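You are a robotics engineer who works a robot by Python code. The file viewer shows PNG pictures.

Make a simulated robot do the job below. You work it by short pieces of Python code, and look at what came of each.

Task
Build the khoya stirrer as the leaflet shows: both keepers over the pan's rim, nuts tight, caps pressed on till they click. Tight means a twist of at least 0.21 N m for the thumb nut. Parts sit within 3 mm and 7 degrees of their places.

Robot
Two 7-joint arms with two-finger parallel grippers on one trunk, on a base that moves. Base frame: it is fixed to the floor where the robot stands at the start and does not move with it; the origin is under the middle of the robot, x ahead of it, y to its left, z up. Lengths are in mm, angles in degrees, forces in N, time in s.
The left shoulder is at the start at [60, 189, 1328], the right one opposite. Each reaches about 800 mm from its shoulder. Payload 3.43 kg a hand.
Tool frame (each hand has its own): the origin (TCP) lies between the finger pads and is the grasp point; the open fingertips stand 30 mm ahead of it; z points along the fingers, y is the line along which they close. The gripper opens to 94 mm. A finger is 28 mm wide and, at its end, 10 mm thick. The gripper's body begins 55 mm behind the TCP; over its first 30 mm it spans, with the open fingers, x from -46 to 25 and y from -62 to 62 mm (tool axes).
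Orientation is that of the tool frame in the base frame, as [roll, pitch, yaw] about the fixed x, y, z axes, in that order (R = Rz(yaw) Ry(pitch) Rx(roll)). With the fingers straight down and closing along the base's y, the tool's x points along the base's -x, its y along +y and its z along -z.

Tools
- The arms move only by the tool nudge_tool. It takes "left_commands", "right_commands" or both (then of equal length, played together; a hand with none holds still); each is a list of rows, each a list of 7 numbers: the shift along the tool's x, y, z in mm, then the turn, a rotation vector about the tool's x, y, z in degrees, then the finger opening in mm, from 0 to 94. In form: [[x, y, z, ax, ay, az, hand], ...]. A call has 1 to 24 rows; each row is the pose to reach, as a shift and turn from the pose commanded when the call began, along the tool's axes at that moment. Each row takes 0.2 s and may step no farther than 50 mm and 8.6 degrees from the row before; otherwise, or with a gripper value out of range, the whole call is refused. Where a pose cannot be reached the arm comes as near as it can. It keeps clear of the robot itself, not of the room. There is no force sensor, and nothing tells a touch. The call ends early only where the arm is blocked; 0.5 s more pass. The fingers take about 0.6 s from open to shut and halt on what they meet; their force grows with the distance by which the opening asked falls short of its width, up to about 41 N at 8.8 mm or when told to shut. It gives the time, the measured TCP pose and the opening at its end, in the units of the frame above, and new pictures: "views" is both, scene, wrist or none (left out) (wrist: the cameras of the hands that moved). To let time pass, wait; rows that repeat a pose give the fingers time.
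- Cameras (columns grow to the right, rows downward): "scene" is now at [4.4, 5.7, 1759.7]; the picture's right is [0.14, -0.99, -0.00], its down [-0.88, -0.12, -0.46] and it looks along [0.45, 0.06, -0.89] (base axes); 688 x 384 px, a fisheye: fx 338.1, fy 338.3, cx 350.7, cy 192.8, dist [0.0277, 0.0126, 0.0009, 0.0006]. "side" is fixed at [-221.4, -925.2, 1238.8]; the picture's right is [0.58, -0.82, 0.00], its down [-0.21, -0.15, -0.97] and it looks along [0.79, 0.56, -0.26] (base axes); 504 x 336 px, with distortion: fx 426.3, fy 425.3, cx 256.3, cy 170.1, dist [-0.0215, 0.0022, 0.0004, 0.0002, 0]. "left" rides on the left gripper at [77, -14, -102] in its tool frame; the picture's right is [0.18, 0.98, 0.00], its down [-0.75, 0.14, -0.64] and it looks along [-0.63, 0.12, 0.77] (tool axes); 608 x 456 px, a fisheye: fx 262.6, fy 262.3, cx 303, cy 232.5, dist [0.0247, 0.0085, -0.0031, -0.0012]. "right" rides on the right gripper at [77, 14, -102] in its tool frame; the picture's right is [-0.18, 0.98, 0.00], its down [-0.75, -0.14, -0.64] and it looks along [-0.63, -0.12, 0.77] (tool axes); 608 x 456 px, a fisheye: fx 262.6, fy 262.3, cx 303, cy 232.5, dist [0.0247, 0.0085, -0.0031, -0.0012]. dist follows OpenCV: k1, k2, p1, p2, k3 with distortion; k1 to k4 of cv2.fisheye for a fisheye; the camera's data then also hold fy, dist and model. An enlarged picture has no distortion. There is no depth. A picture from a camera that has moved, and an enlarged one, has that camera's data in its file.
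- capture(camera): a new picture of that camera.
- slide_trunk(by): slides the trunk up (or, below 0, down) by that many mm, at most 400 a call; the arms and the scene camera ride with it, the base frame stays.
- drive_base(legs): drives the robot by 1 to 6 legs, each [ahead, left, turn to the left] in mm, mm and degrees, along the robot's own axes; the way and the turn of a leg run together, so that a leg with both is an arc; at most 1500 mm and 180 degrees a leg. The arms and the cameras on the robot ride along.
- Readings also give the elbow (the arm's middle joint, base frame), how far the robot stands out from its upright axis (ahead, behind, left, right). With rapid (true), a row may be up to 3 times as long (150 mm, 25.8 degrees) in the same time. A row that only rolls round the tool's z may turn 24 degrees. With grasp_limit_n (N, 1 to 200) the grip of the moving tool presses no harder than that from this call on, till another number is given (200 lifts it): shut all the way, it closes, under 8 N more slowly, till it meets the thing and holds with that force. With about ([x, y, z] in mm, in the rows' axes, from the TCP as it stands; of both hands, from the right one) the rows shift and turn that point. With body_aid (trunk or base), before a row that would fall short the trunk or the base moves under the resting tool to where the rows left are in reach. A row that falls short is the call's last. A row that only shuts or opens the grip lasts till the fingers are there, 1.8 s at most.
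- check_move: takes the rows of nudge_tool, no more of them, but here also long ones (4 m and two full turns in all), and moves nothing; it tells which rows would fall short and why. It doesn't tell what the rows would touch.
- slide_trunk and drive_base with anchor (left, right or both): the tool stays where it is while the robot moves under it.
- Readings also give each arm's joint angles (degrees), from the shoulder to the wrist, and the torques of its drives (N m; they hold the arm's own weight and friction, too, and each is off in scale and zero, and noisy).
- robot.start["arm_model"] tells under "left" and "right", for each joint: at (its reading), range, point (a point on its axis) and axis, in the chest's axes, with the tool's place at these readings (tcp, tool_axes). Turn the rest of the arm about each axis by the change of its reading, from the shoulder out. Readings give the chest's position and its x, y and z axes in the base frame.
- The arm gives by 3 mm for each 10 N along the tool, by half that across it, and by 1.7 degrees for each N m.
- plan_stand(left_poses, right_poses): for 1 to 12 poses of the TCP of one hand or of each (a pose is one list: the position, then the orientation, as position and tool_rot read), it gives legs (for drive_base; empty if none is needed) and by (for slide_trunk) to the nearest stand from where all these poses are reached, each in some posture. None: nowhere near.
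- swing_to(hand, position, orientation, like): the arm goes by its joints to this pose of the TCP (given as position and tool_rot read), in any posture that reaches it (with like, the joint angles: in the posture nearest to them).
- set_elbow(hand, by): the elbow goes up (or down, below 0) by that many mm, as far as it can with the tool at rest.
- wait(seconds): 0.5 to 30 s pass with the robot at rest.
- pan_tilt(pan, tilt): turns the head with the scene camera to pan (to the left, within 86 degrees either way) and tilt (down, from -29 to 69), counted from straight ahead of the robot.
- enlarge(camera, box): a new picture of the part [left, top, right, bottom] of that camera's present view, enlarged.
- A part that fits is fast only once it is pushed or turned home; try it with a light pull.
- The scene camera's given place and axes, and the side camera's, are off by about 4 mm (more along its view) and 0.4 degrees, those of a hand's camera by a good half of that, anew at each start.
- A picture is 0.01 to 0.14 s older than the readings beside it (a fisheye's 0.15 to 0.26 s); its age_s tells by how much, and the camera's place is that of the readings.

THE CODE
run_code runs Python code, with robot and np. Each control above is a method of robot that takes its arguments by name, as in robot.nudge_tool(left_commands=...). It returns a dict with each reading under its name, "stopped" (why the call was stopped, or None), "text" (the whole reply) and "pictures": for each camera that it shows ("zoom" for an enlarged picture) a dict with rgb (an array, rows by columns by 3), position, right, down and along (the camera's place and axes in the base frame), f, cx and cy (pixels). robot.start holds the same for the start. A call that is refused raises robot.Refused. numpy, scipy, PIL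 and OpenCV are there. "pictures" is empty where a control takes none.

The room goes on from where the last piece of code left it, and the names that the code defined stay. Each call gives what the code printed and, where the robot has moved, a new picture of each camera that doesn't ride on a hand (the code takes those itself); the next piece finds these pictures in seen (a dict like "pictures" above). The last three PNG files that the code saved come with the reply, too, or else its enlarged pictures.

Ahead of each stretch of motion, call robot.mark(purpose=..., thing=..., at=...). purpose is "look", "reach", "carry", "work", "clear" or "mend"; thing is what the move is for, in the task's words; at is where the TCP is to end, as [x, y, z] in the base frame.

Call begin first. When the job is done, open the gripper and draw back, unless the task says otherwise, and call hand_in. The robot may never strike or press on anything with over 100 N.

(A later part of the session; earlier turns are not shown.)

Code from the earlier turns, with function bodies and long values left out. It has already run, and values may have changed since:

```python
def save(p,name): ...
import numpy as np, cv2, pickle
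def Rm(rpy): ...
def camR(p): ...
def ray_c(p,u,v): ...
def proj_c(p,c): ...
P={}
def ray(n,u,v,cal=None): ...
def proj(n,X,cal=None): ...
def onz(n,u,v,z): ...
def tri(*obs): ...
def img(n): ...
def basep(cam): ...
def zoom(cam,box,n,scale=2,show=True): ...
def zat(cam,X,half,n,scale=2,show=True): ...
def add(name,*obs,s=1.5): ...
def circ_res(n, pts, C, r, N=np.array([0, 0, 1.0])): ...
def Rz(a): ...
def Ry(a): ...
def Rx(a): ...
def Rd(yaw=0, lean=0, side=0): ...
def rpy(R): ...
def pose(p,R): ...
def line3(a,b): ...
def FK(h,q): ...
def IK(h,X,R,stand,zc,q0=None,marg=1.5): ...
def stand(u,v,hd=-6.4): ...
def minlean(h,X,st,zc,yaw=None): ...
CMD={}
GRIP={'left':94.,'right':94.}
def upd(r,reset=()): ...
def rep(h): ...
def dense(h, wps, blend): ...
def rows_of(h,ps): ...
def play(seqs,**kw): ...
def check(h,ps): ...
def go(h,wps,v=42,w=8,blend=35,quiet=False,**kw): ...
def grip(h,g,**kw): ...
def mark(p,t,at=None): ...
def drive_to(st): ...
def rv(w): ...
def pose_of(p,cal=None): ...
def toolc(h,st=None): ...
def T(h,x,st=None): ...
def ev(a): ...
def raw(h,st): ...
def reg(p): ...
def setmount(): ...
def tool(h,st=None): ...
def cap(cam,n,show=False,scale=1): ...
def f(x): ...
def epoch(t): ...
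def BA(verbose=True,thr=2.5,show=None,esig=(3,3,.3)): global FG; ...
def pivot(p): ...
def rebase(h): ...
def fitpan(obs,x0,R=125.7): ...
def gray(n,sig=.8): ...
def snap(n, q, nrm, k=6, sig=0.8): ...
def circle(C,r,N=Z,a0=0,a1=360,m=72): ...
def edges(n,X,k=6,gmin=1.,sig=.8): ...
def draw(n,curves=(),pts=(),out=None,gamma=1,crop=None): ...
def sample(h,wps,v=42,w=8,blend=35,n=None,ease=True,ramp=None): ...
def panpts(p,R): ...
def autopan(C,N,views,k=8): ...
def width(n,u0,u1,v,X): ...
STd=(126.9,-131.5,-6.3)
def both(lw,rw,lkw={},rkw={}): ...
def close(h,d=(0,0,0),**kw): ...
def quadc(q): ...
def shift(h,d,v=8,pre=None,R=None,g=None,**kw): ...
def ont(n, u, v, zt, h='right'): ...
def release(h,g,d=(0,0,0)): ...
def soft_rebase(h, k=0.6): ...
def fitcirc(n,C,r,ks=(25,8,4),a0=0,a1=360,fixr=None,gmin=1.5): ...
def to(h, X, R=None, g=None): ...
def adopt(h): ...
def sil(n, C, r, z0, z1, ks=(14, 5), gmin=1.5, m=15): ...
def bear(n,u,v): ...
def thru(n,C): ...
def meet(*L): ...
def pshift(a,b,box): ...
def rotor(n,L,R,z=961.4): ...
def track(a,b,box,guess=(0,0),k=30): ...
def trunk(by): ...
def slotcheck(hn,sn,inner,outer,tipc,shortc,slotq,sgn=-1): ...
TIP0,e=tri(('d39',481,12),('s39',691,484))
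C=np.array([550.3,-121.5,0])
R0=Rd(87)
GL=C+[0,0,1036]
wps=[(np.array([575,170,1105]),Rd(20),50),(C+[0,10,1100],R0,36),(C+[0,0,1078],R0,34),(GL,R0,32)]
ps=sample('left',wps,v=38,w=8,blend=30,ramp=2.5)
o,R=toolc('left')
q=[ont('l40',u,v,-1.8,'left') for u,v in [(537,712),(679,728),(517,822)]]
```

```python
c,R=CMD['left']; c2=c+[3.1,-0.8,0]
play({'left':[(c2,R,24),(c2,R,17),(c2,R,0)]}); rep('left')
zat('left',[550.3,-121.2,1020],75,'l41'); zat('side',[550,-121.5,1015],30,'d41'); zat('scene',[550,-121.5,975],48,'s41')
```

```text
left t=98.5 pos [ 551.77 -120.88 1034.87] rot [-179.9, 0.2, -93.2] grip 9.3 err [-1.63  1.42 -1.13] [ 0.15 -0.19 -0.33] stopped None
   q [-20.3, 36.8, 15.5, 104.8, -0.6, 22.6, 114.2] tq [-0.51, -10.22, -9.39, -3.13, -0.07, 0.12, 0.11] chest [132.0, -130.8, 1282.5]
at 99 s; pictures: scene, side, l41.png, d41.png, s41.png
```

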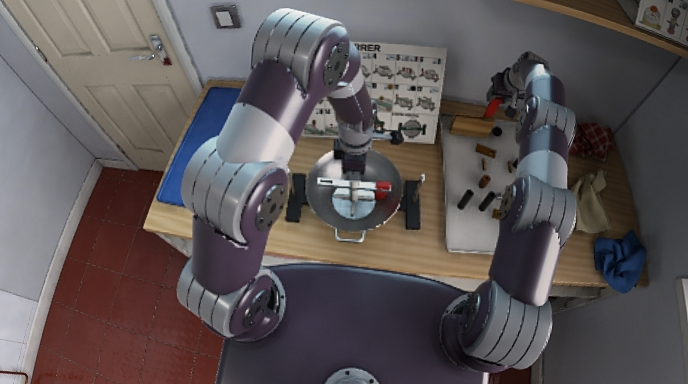

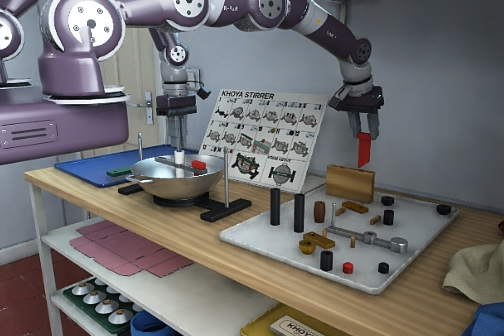

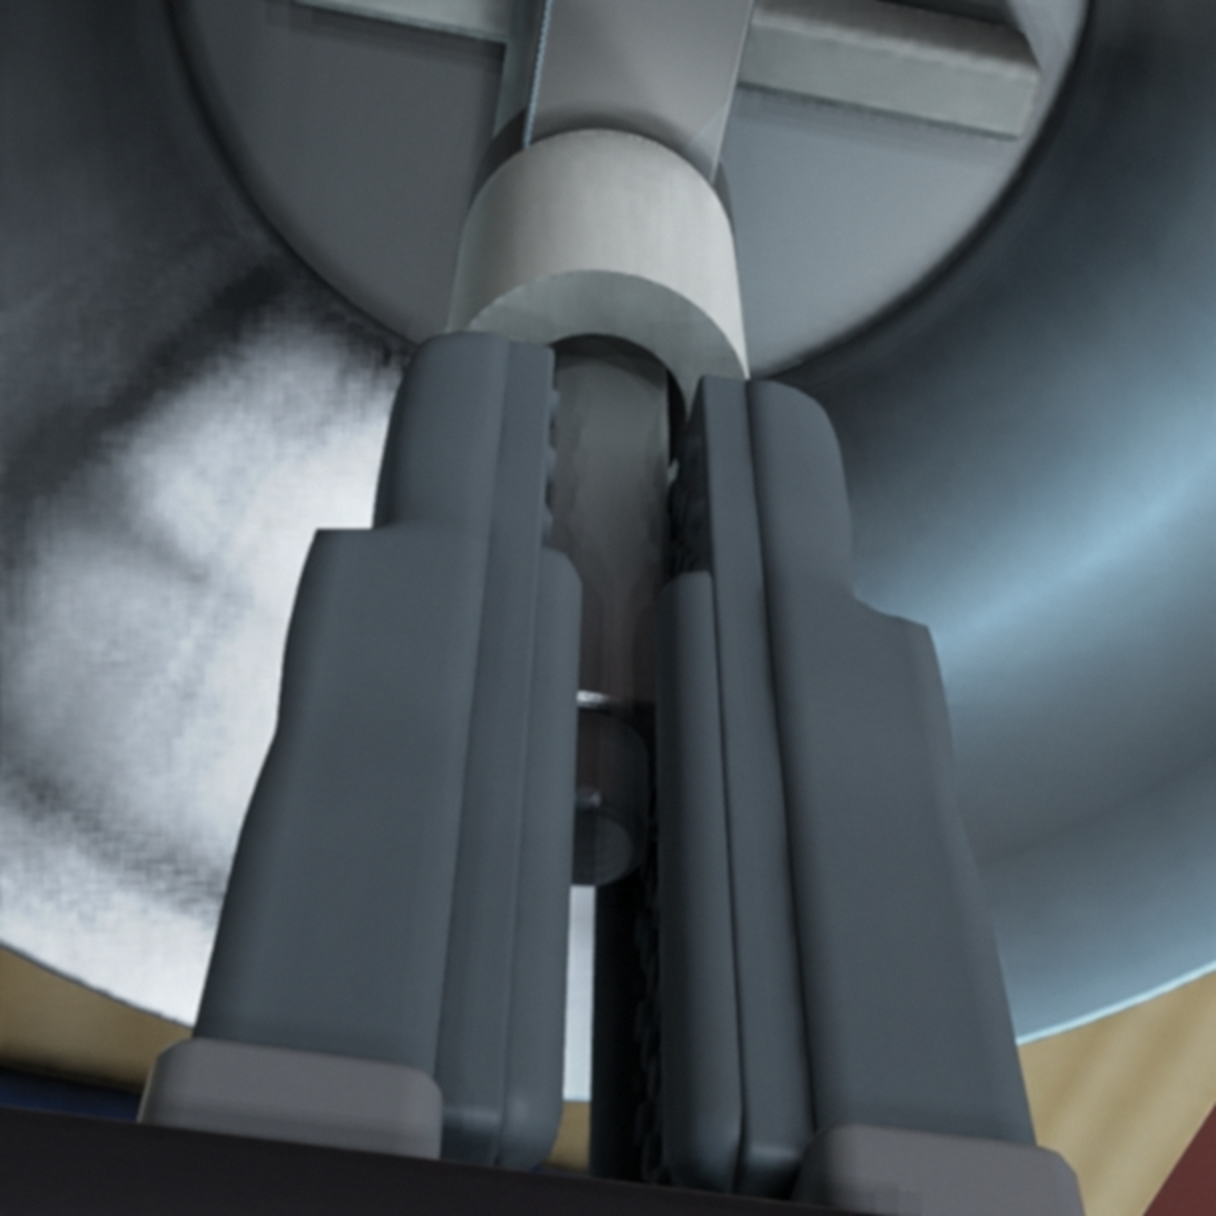

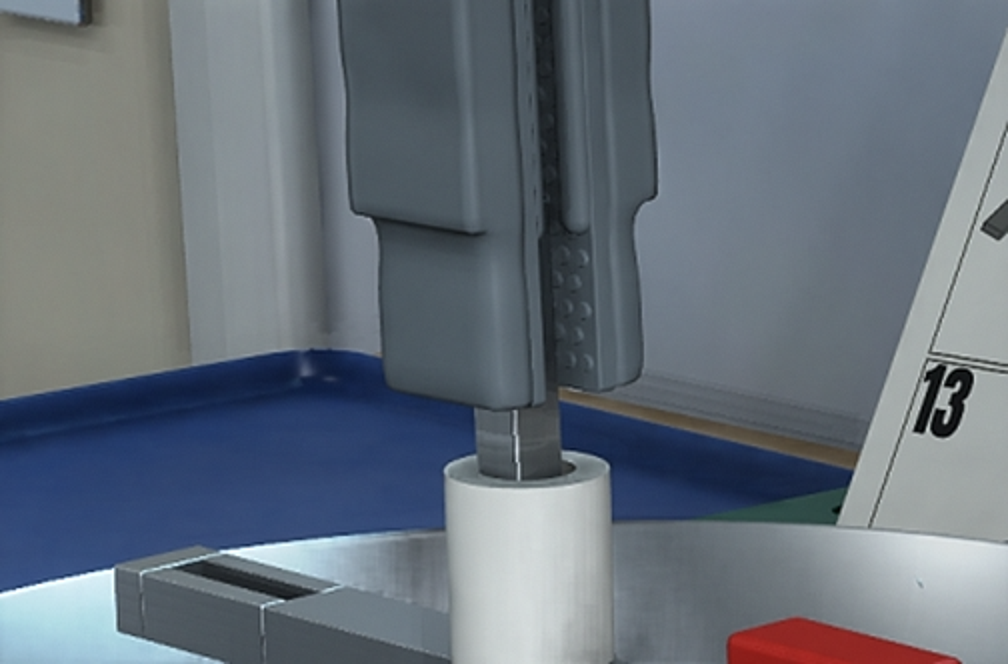

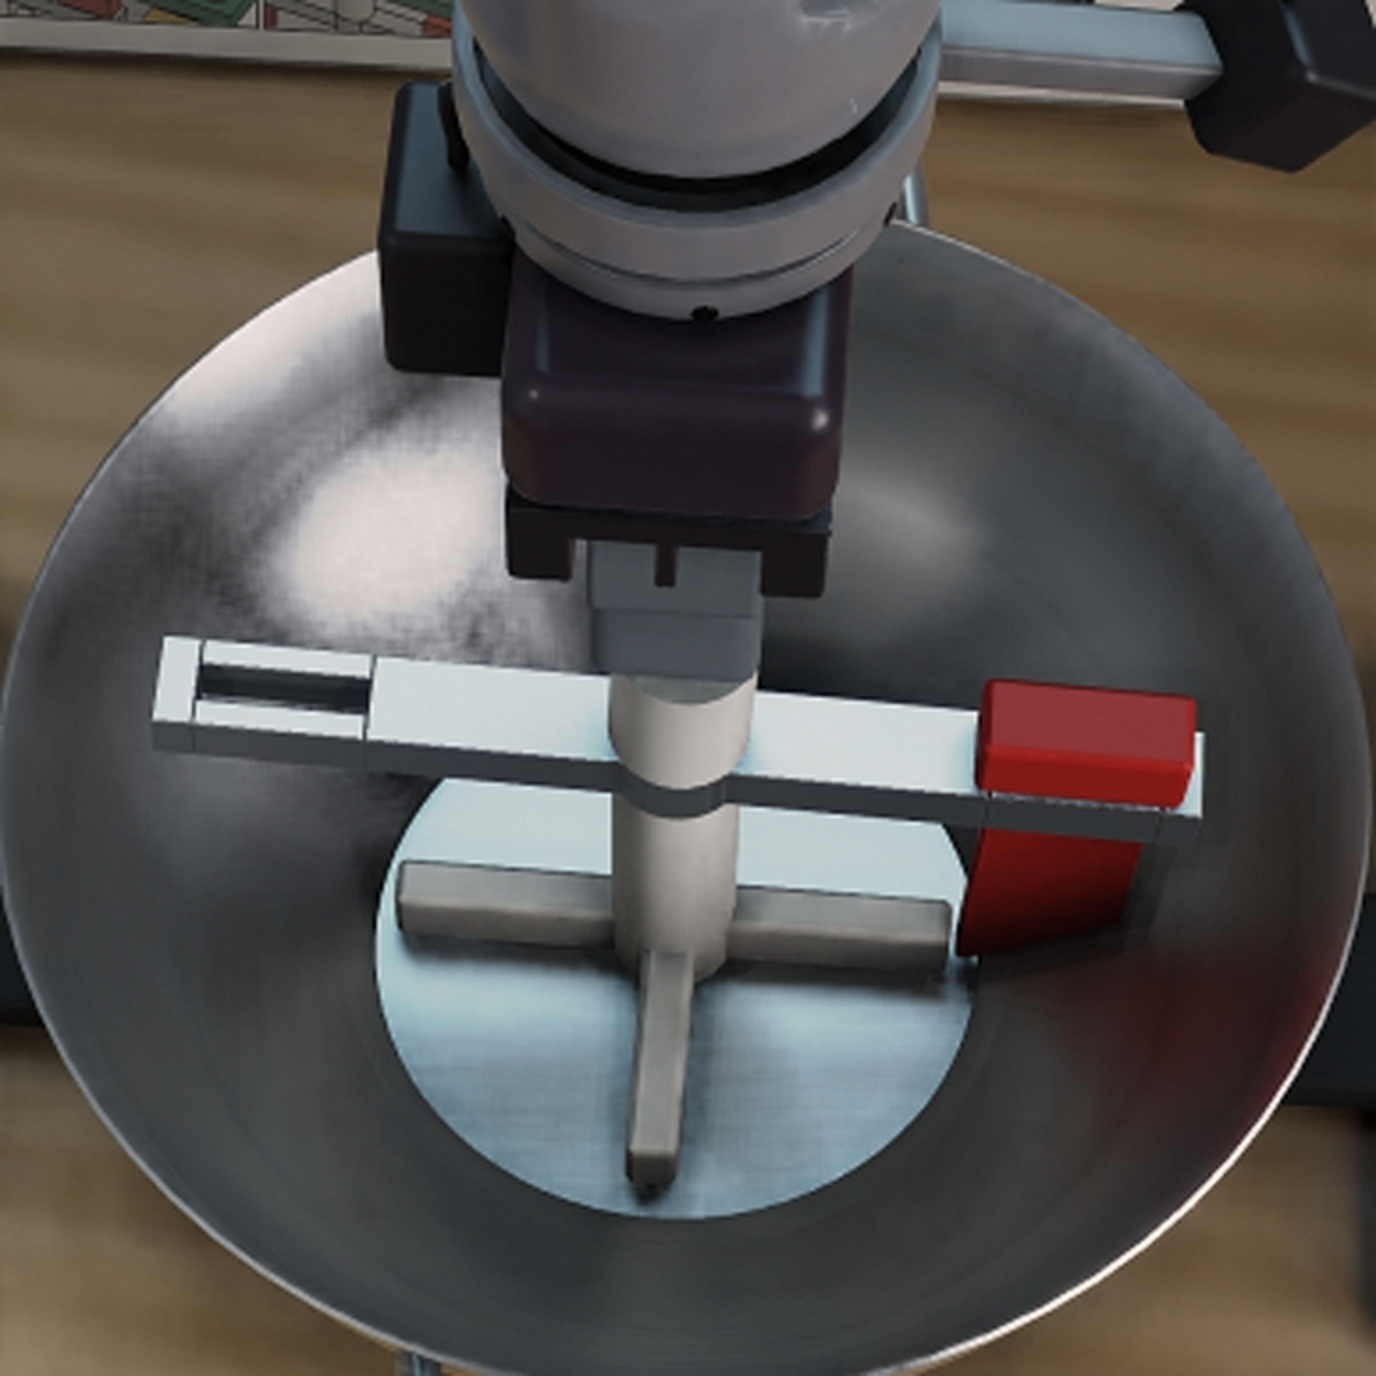

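```python
def roll(h,ang,dz=0,step=16,g=None,first=True,**kw):
    # turn about the vertical through the TCP by ang (deg, ccw from above); dz is done in a first row
    c,R=CMD[h]; g=GRIP[h] if g is None else g; c2=c+[0,0,dz]
    N=int(np.ceil(abs(ang)/step+2)); i=np.arange(N)+.5; wt=np.minimum(1,np.minimum(i,N-i)/2); k=np.cumsum(wt)/wt.sum()
    ps=([(c2,R,g)] if dz else [])+[(c2,Rz(ang*x)@R,g) for x in k]
    return ps
ps=roll('left',-178.7,2.3,step=16); print(len(ps),rows_of('left',ps)[-1],check('left',ps)['text'])
mark('work','shaft',ps[-1][0])
play({'left':ps}); rep('left')
zat('left',[550.3,-121.2,980],130,'l42'); zat('side',[550,-121.5,1015],30,'d42'); zat('scene',[550,-121.5,975],48,'s42')
```

```text
15 [0.0, 0.0, -2.2999999999999545, 0.0, 0.0, 178.70000000000002, 0.0] every row is in reach
left t=101.9 pos [ 551.61 -121.1  1037.94] rot [-179.9, -0.2, 87.9] grip 9.4 err [-1.79  1.2  -0.36] [ 0.02  0.11 -0.49] stopped None
   q [-20.2, 35.7, 17.6, 102.9, -0.1, 23.8, -65.3] tq [0.3, -10.36, -10.32, -3.5, -0.12, 0.03, 0.11] chest [132.0, -130.9, 1282.5]
at 102 s; pictures: scene, side, l42.png, d42.png, s42.png
```

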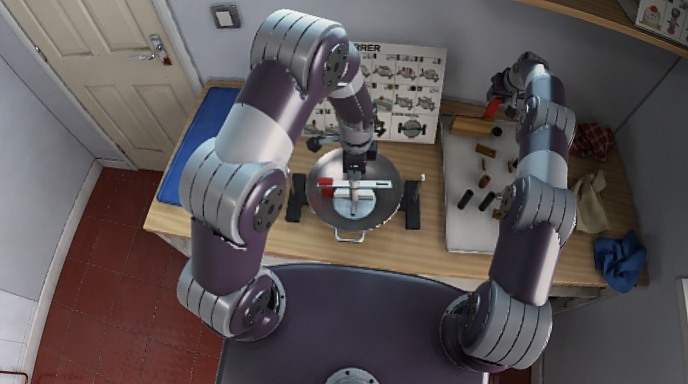

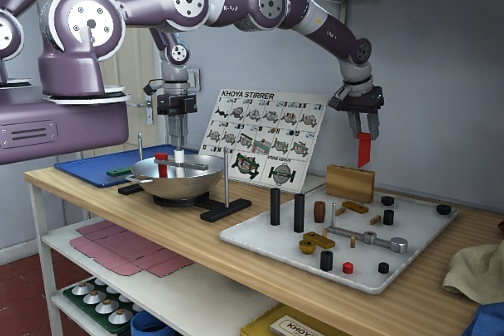

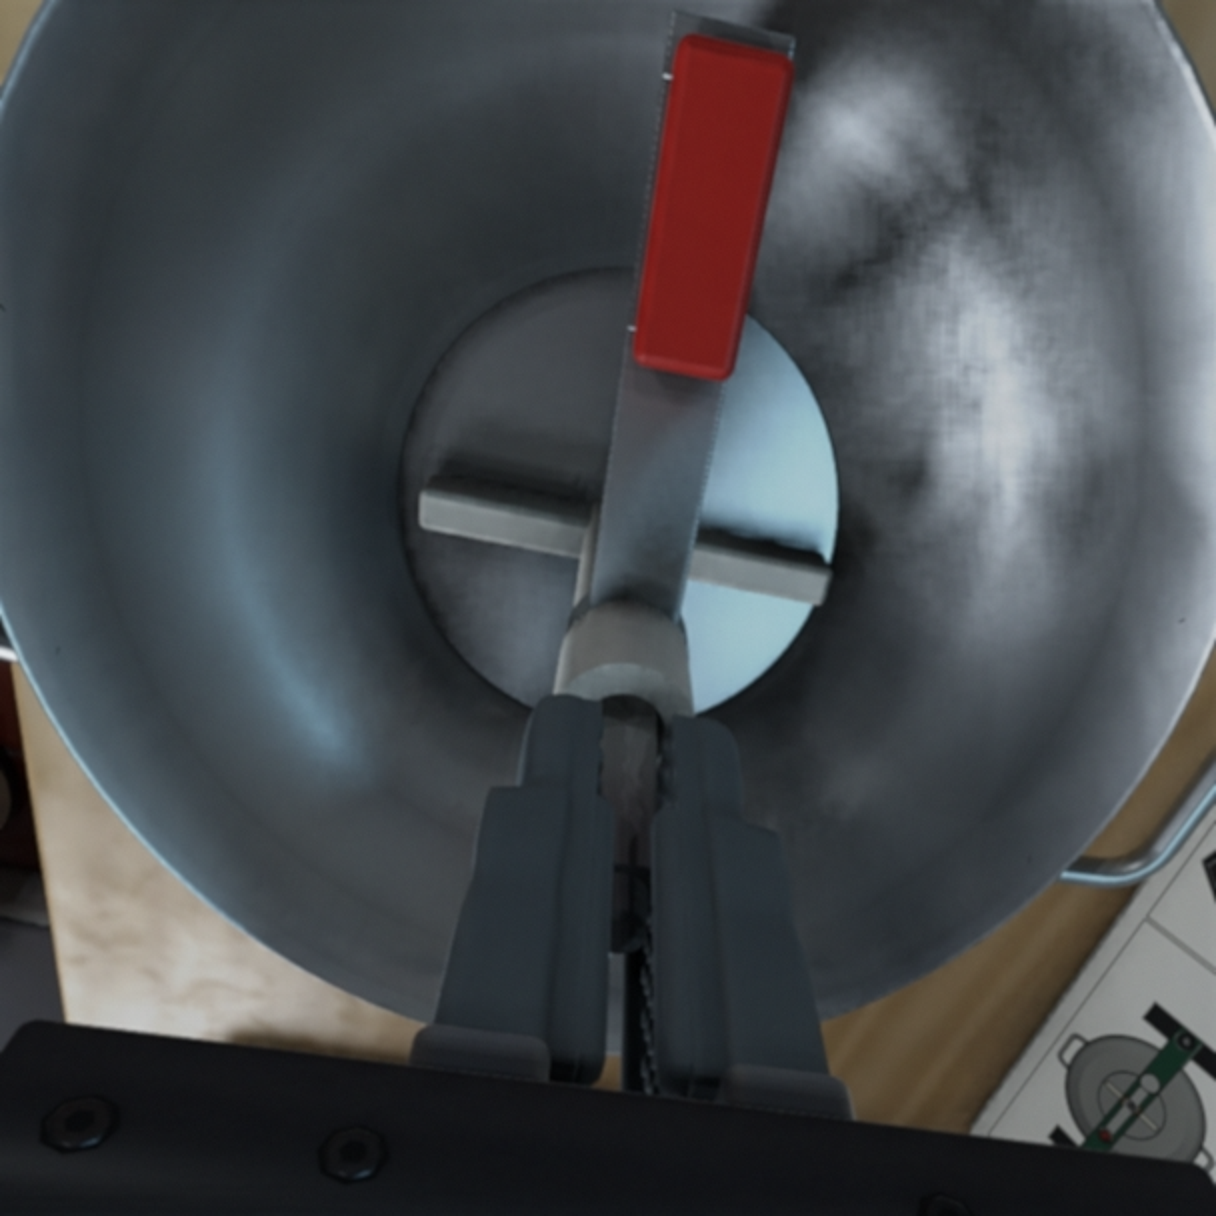

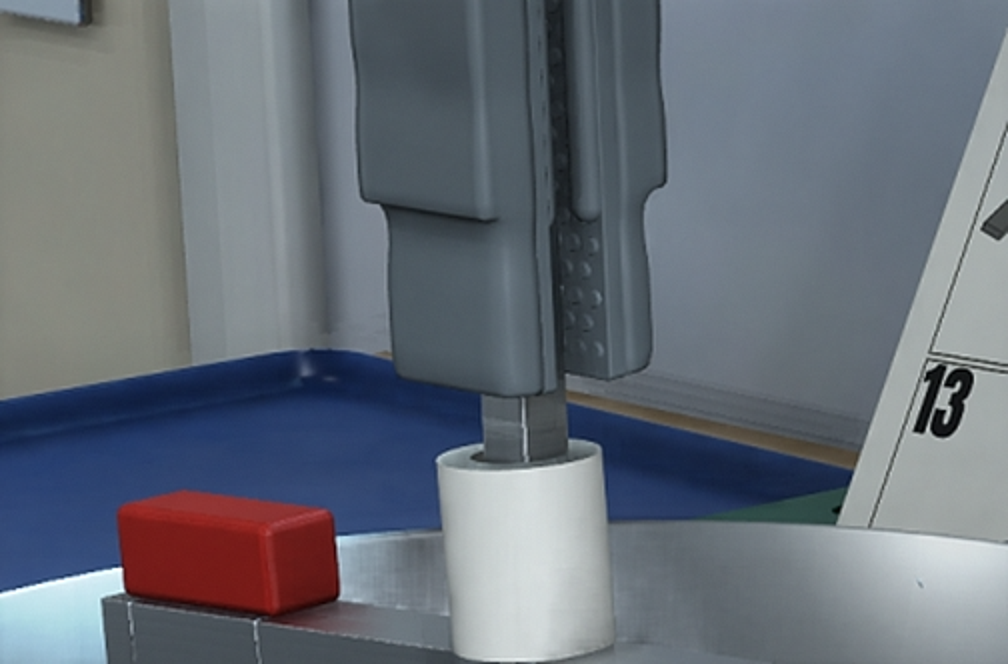

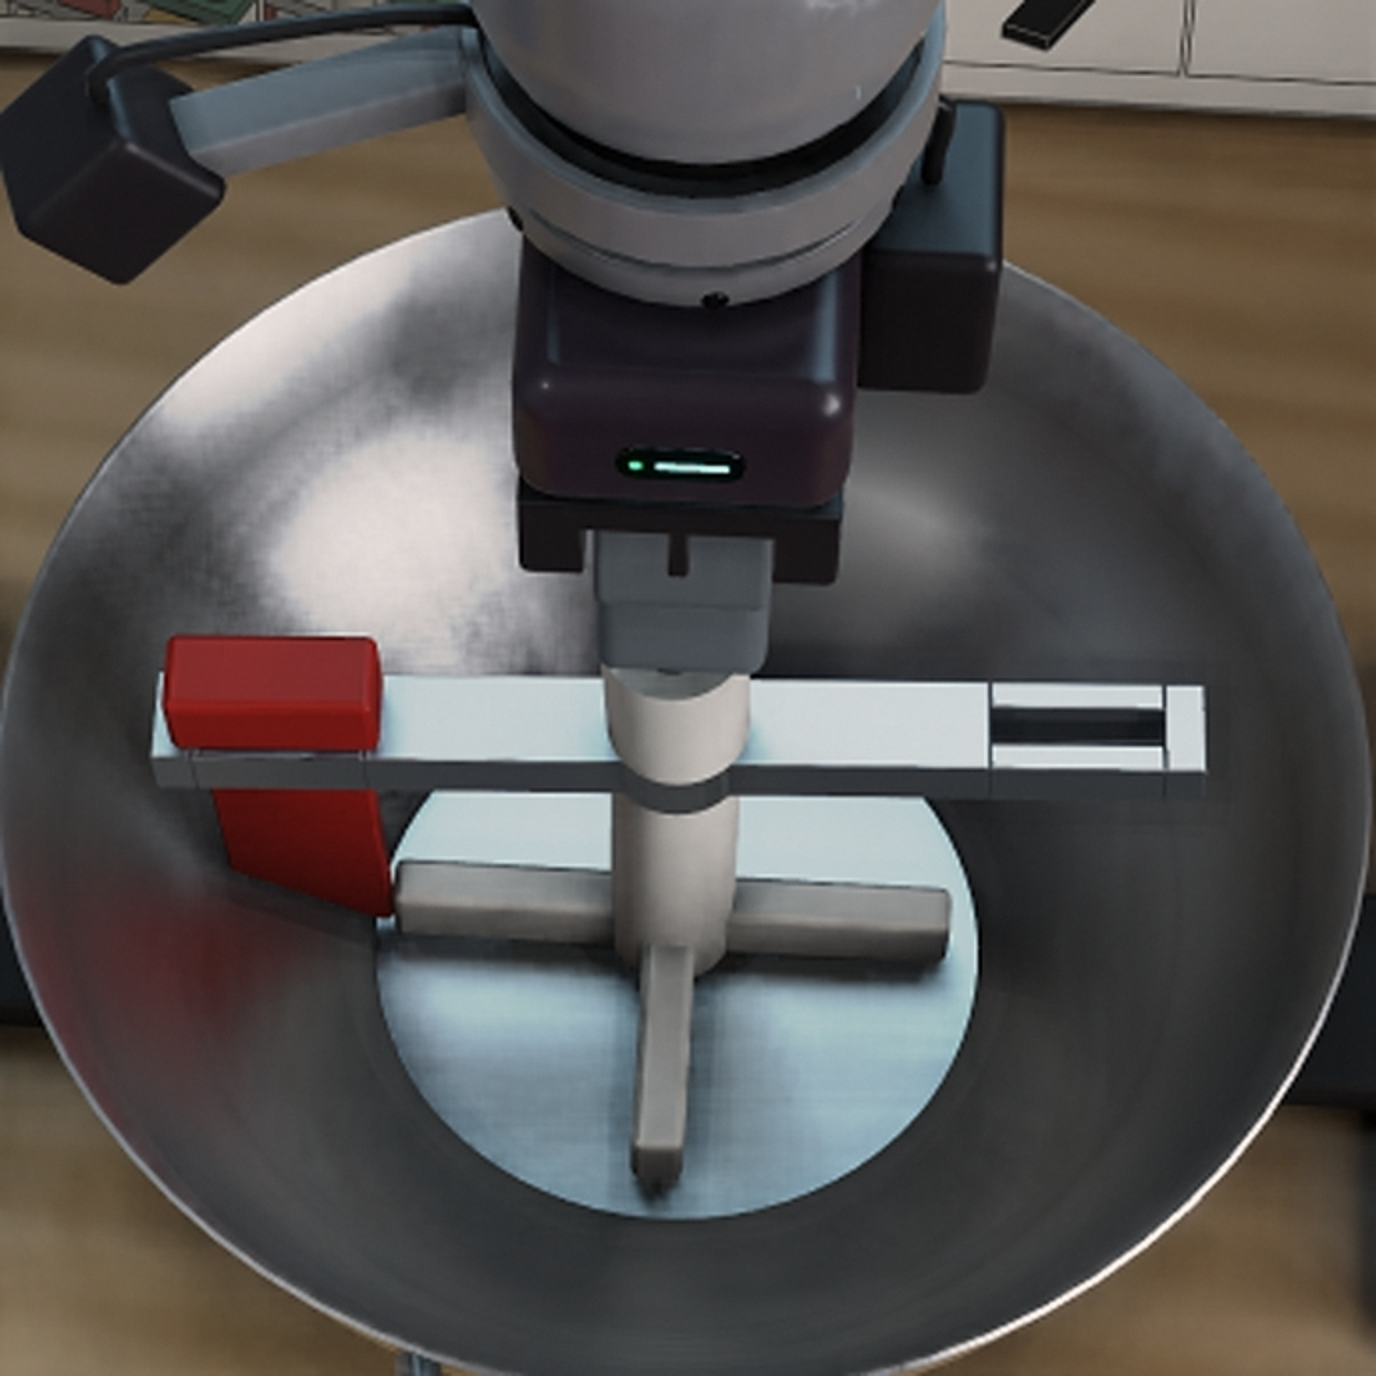

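```python
rotor('s42',(156,712),(1206,728),963.7)
print('blade',onz('s42',397,878,884),onz('s42',950,906,884), onz('s39',403,878,881.7),onz('s39',957,917,881.7))
o,R=P['r38'].get('tool',None) or tool('right')
print(o)
pts={'tip':((672,305),(421,505)),'short':((447,470),(539,438)),'longtop':((755,788),(433,185)),'shorttop':((464,838),(553,199))}
Q={}
for k,(a,b) in pts.items():
    X,e=tri(('r38',*a),('d38',*b)); Q[k]=X; print(k,X,e,X-o)
print(Q['tip']-Q['longtop'],Q['short']-Q['shorttop'])
print(toolc('right')[0],CMD['right'][0])
```

```text
s42 [ 551.13 -121.61  963.7 ] 189.07055217772563 0.4520845657866657
blade [558.59 -66.78 884.  ] [ 555.19 -174.94  884.  ] [559.72 -66.51 881.7 ] [ 553.97 -175.15  881.7 ]
[ 797.23 -529.28 1062.37]
tip [ 802.63 -514.39  951.79] [0.18 0.18] [   5.39   14.89 -110.58]
short [ 800.55 -542.86  972.58] [0.24 0.24] [  3.32 -13.58 -89.79]
longtop [ 800.84 -513.2  1028.57] [0.15 0.15] [  3.61  16.09 -33.8 ]
shorttop [ 799.19 -542.45 1028.51] [0.46 0.46] [  1.96 -13.17 -33.86]
[  1.79  -1.2  -76.78] [  1.36  -0.41 -55.93]
[ 797.23 -529.28 1062.37] [ 796.84 -526.26 1064.29]
at 102 s; pictures: none, as the robot has not moved
```

```python
c,R=CMD['left']; c2=c+[0,-0.2,-2.5]
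mark('work','shaft',c2)
play({'left':[(c2,R,0),(c2,R,0)]}); rep('left')
# plan
adopt('left')
Bt=np.array([6.85,0.4,-110.6]); dR=Rz(3.8)@rv(np.array([0.5,1.3,0]))
cR,RR=CMD['right']; Rn=dR@RR
print('blade dir after',dR@np.array([1.6,-0.8,-70]))
SLOT=np.array([551.0,-193.4,963.5])
H=SLOT+[0,0,8.5]-dR@Bt; print(H)
c,R=CMD['left']
lw=[(c+[0,0,1],R,32),(c+[0,8,66],R,40),(np.array([572,120,1115]),Rd(-45),55),(np.array([589,300,1085]),Rd(-8.8),60)]
rw=[(cR+[-8,0,40],RR,0),(np.array([690,-400,1128]),Rn,0),(H+[25,-30,38],Rn,0),(H,Rn,0)]
a=sample('left',lw,v=40,w=8,blend=25,ramp=2); b=sample('right',rw,v=32,w=8,blend=35,ramp=3)
print(len(a),len(b))
for i in range(max(len(a),len(b))): print(i,np.round(a[min(i,len(a)-1)][0]),round(a[min(i,len(a)-1)][2]),np.round(b[min(i,len(b)-1)][0]))
```

```text
left t=102.4 pos [ 551.01 -123.59 1035.81] rot [-179.9, 0.1, 87.9] grip 9.4 err [-2.39 -1.09  0.01] [-0.1   0.12 -0.34] stopped None
   q [-20.1, 35.9, 17.7, 102.8, 0.3, 23.5, -65.6] tq [0.16, -9.93, -9.37, -3.26, 0.0, -0.09, 0.1] chest [131.7, -130.8, 1282.6]
blade dir after [  0.02  -0.19 -70.02]
[ 546.76 -195.05 1082.72]
16 18
0 [ 551. -124. 1036.] 7 [ 796. -526. 1069.]
1 [ 551. -124. 1037.] 28 [ 793. -526. 1084.]
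2 [ 551. -120. 1069.] 36 [ 782. -517. 1105.]
3 [ 552. -105. 1100.] 41 [ 763. -494. 1110.]
4 [ 555.  -70. 1104.] 43 [ 745. -470. 1115.]
5 [ 558.  -33. 1106.] 45 [ 726. -446. 1119.]
6 [ 562.    5. 1109.] 48 [ 707. -422. 1124.]
7 [ 565.   42. 1111.] 50 [ 689. -397. 1127.]
8 [ 568.   79. 1113.] 52 [ 671. -372. 1127.]
9 [ 572.  116. 1114.] 55 [ 654. -347. 1126.]
10 [ 575.  153. 1109.] 56 [ 637. -322. 1125.]
11 [ 579.  190. 1103.] 57 [ 620. -296. 1124.]
12 [ 582.  227. 1097.] 58 [ 603. -271. 1123.]
13 [ 586.  264. 1091.] 59 [ 585. -245. 1122.]
14 [ 588.  291. 1086.] 60 [ 569. -222. 1113.]
15 [ 589.  300. 1085.] 60 [ 556. -206. 1097.]
16 [ 589.  300. 1085.] 60 [ 549. -198. 1086.]
17 [ 589.  300. 1085.] 60 [ 547. -195. 1083.]
at 102 s; pictures: scene, side
```

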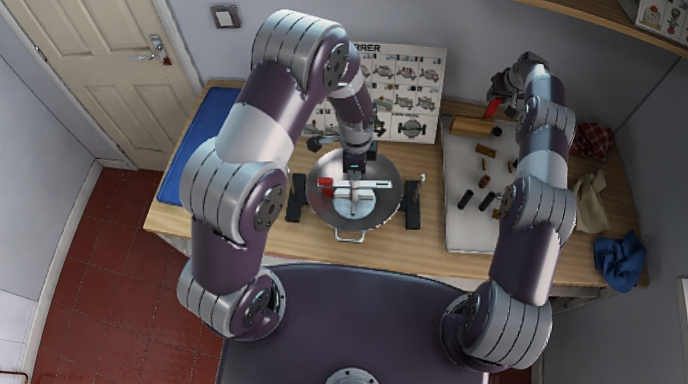

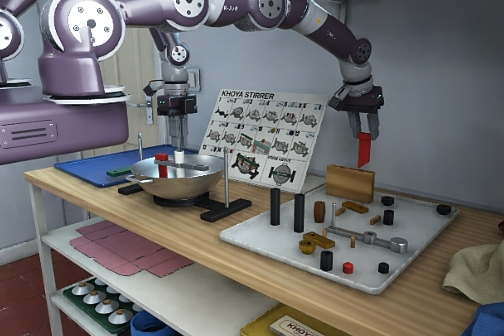

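```python
zat('side',[550,-121.5,1015],30,'d43'); zat('scene',[550,-121.5,975],48,'s43')
```

```text
at 102 s; pictures: d43.png, s43.png
```

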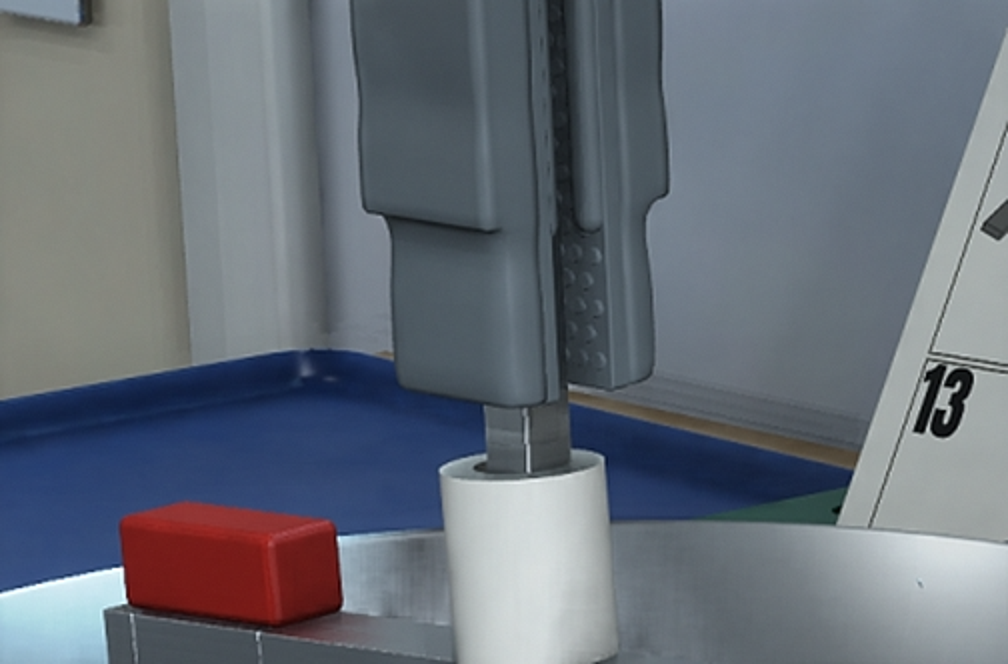

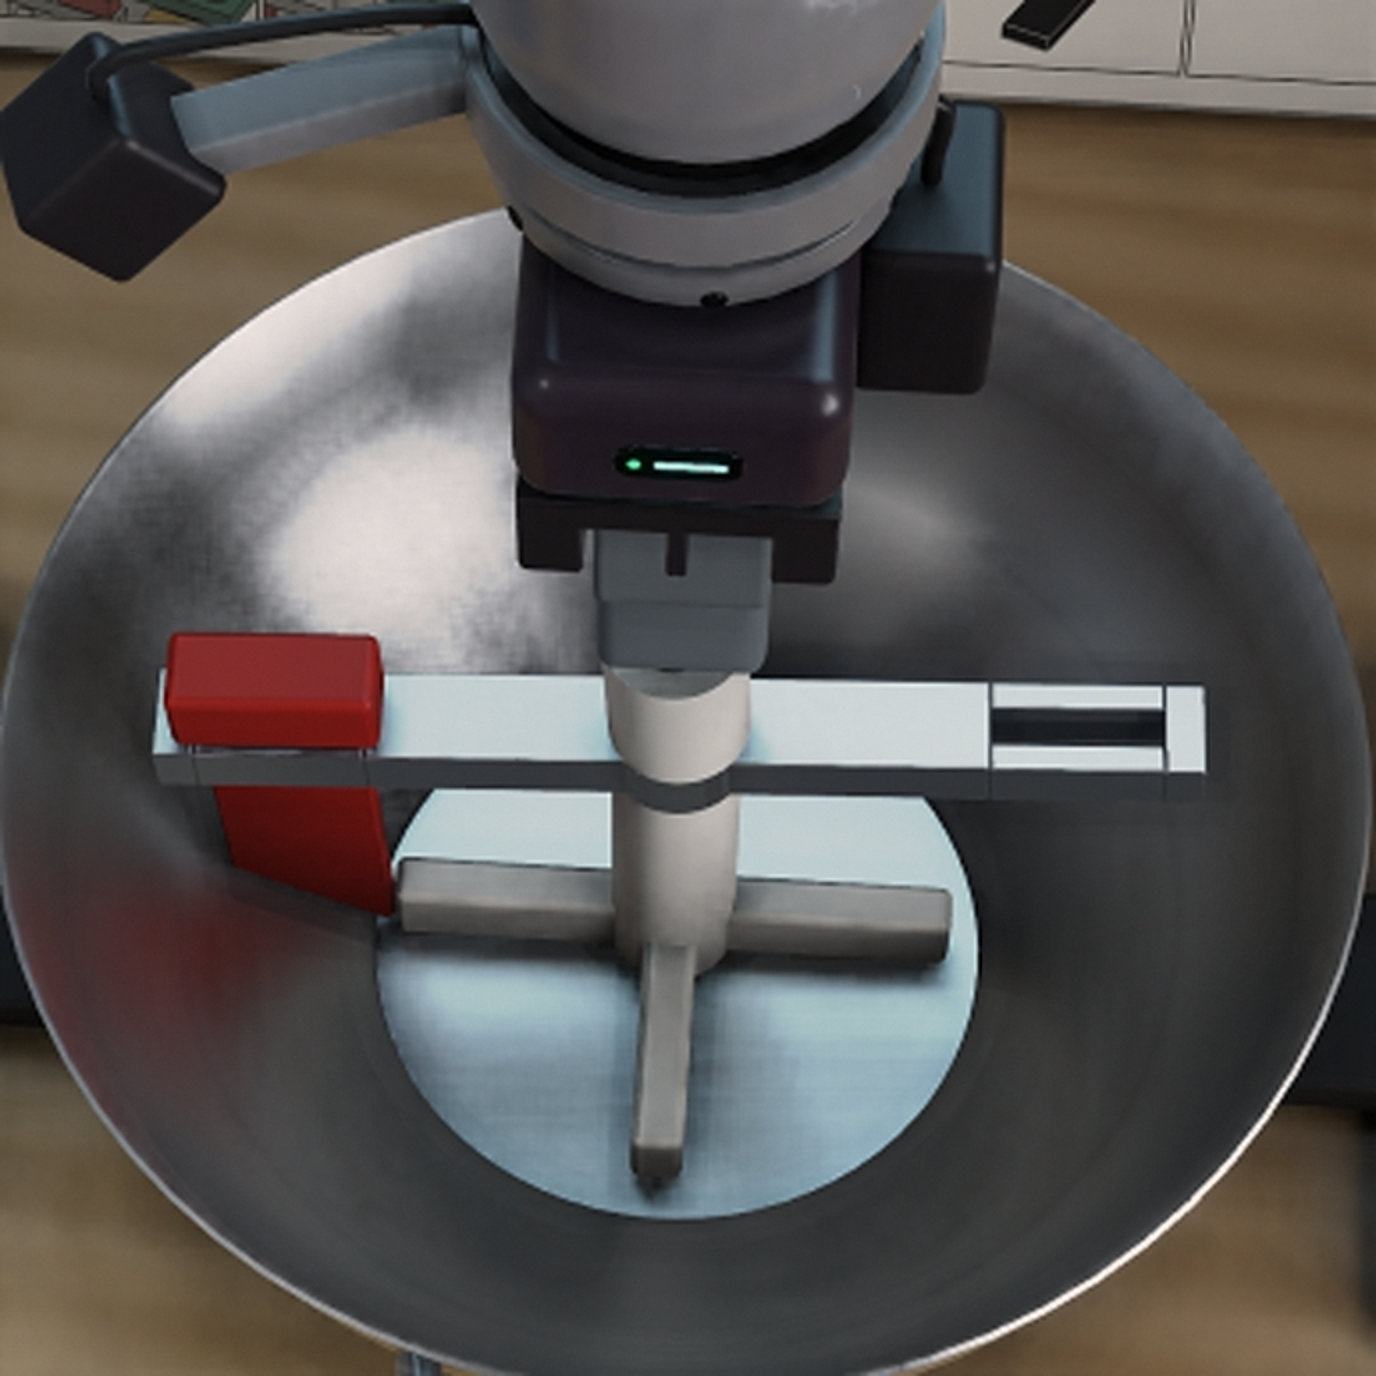

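```python
CMD['left']=(np.array([551.7,-122.0,1035.6]),CMD['left'][1])
c,R=CMD['left']
mark('clear','shaft',[589,300,1085])
release('left',32)
SLOT=np.array([552.0,-193.4,963.5]); H=SLOT+[0,0,8.5]-dR@Bt
lw=[(c+[0,6,66],R,40),(np.array([572,120,1115]),Rd(-45),55),(np.array([589,300,1085]),Rd(-8.8),60)]
rw=[(cR+[-8,0,40],RR,0),(np.array([690,-400,1128]),Rn,0),(H+[25,-30,38],Rn,0),(H,Rn,0)]
a=sample('left',lw,v=40,w=8,blend=25,ramp=2); b=sample('right',rw,v=32,w=8,blend=35,ramp=3)
a+=[a[-1]]*(len(b)-len(a))
print(check('left',a)['text'],check('right',b)['text'])
mark('carry','scraper',H)
play({'left':a,'right':b}); rep('right')
zat('scene',[550,-121.5,975],48,'s44'); zat('right',SLOT+[0,0,5],50,'r44'); zat('side',SLOT+[0,0,12],22,'d44')
```

```text
every row is in reach right hand would fall short: row 17, 18 (row 17: the arm would meet the other arm; short by 14.0 mm and 0.0 degrees; the last pose is in reach with the trunk moved by 50.0 mm; with body_aid the robot looks for a place from which the rows are in reach)
right t=107.7 pos [ 549.45 -194.53 1081.03] rot [179.5, 23.8, 179.4] grip 36.5 err [ 1.69  0.52 -1.69] [ 0.11 -0.17 -0.07] stopped None
   q [-29.3, -1.1, 63.8, 86.4, -45.6, 12.1, 66.5] tq [1.18, -11.22, -8.54, -4.59, -0.18, -0.3, 0.01] chest [130.3, -128.1, 1281.3]
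at 108 s; pictures: scene, side, s44.png, r44.png, d44.png
```

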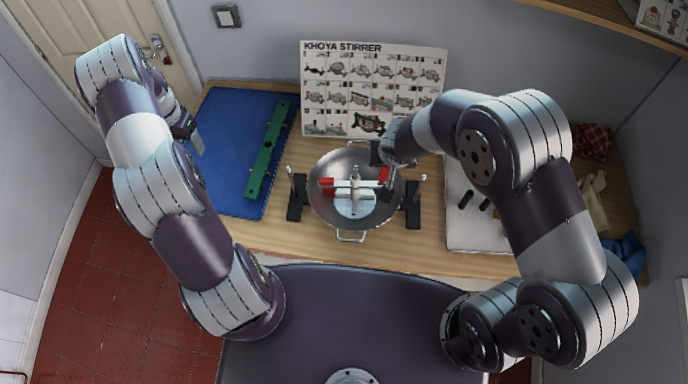

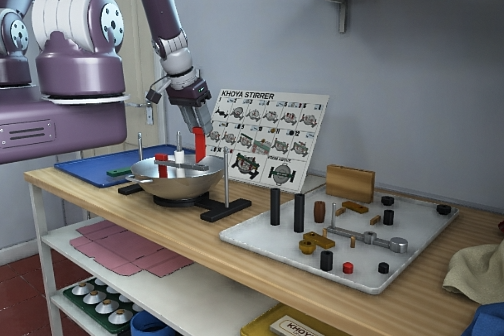

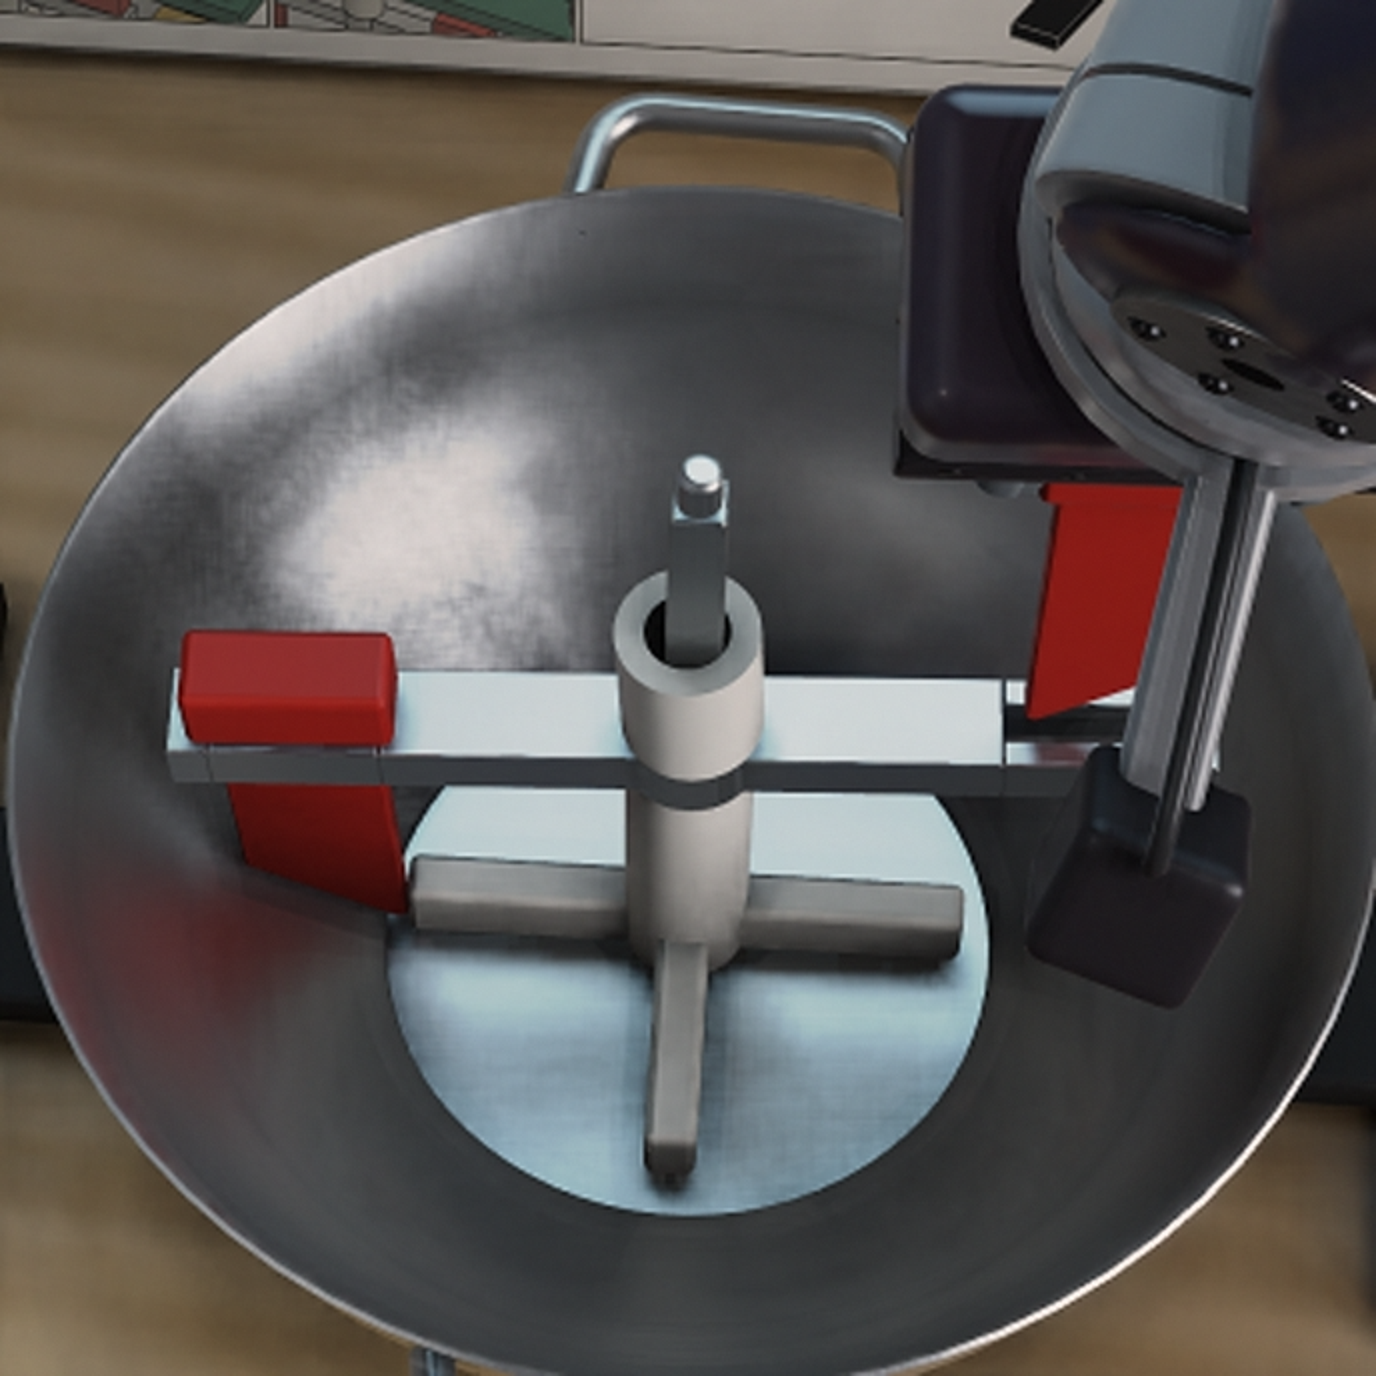

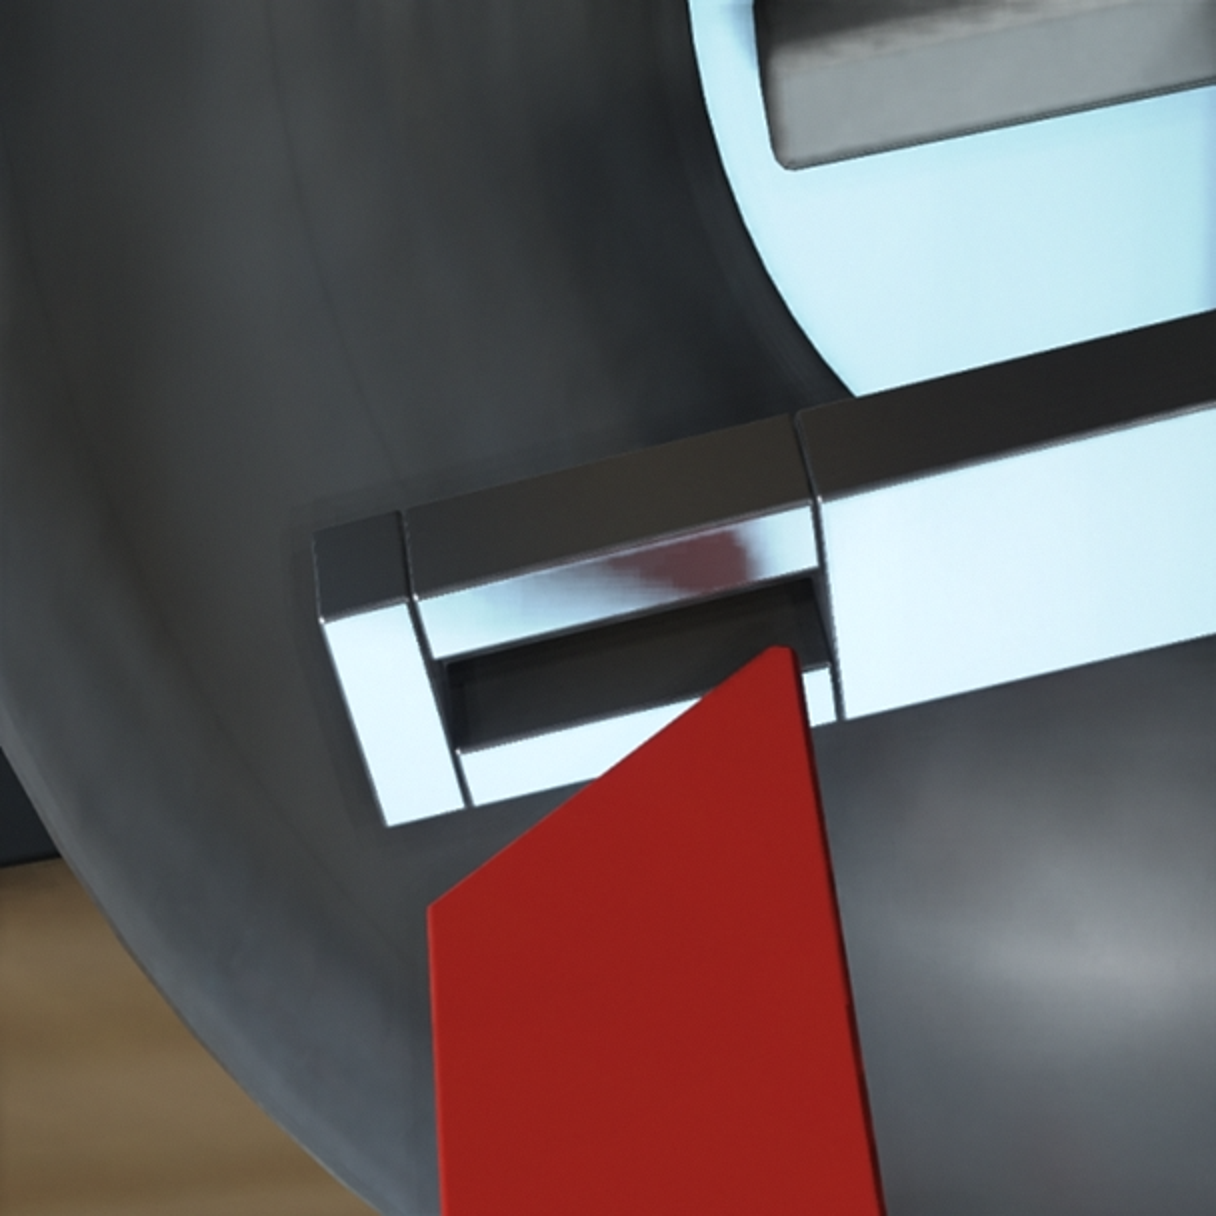

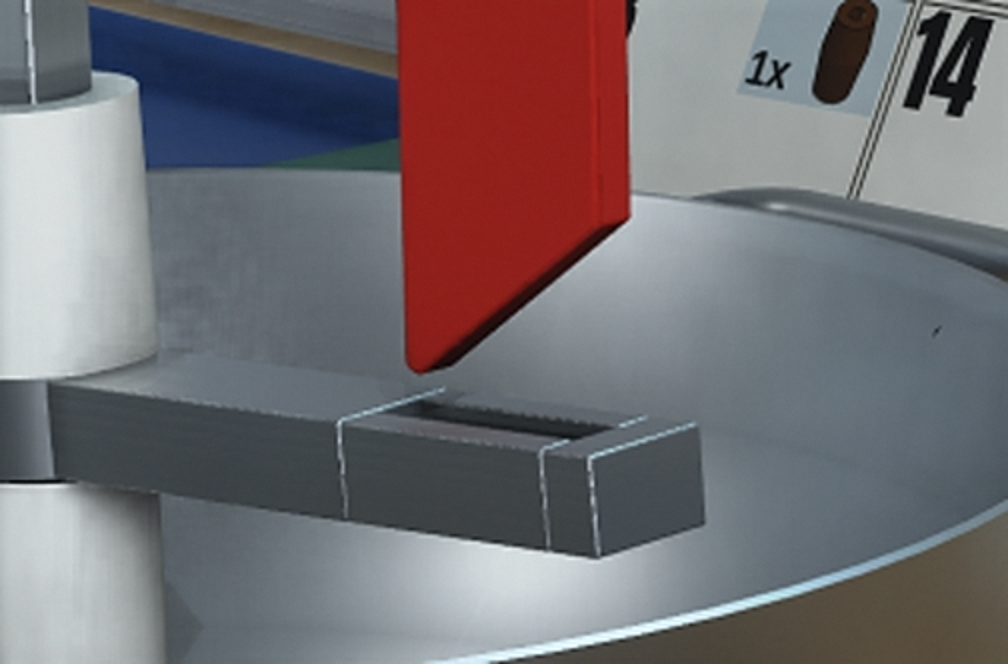

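```python
ax,n=slotcheck('r44','d44',((820,500),(340,424)),((412,600),(542,451)),((790,640),(408,377)),((428,907),(603,228)),[(438,660),(824,567),(834,665),(457,752)])
print(width('d44',603,631,200,[552,-207,995]))
```

```text
[ 544.16 -175.83  963.76] [0.33 0.33] [ 543.47 -207.2   965.49] [0.41 0.41] 
 [ 551.33 -179.63  968.21] [0.26 0.26] [ 551.96 -209.26  989.14] [0. 0.]
slot [array([30.99,  5.8 ,  0.  ]), array([0.45, 4.75, 0.  ]), array([ 0.49, 12.5 ,  0.  ]), array([31.42, 13.43,  0.  ])]
blade [3.63 7.25 3.58] [33.24  8.54 24.51] axis [-0.02 -1.    0.  ] [ 1.   -0.02  0.  ]
3.065272644340242
at 108 s; pictures: none, as the robot has not moved
```

```python
shift('right',[-0.8,2.3,-19],v=6,pre=0)
zat('right',SLOT+[0,0,5],50,'r45'); zat('side',SLOT+[0,0,12],22,'d45')
```

```text
right t=109.0 pos [ 548.59 -193.12 1063.24] rot [179.5, 23.9, 179.5] grip 36.5 err [ 1.63 -0.37 -0.48] [ 0.1  -0.12 -0.11] stopped None
   q [-29.7, -1.0, 69.2, 81.6, -48.6, 11.8, 69.9] tq [1.34, -10.21, -9.04, -4.18, -0.04, -0.38, -0.1] chest [130.3, -128.0, 1281.3]
at 109 s; pictures: scene, side, r45.png, d45.png
```

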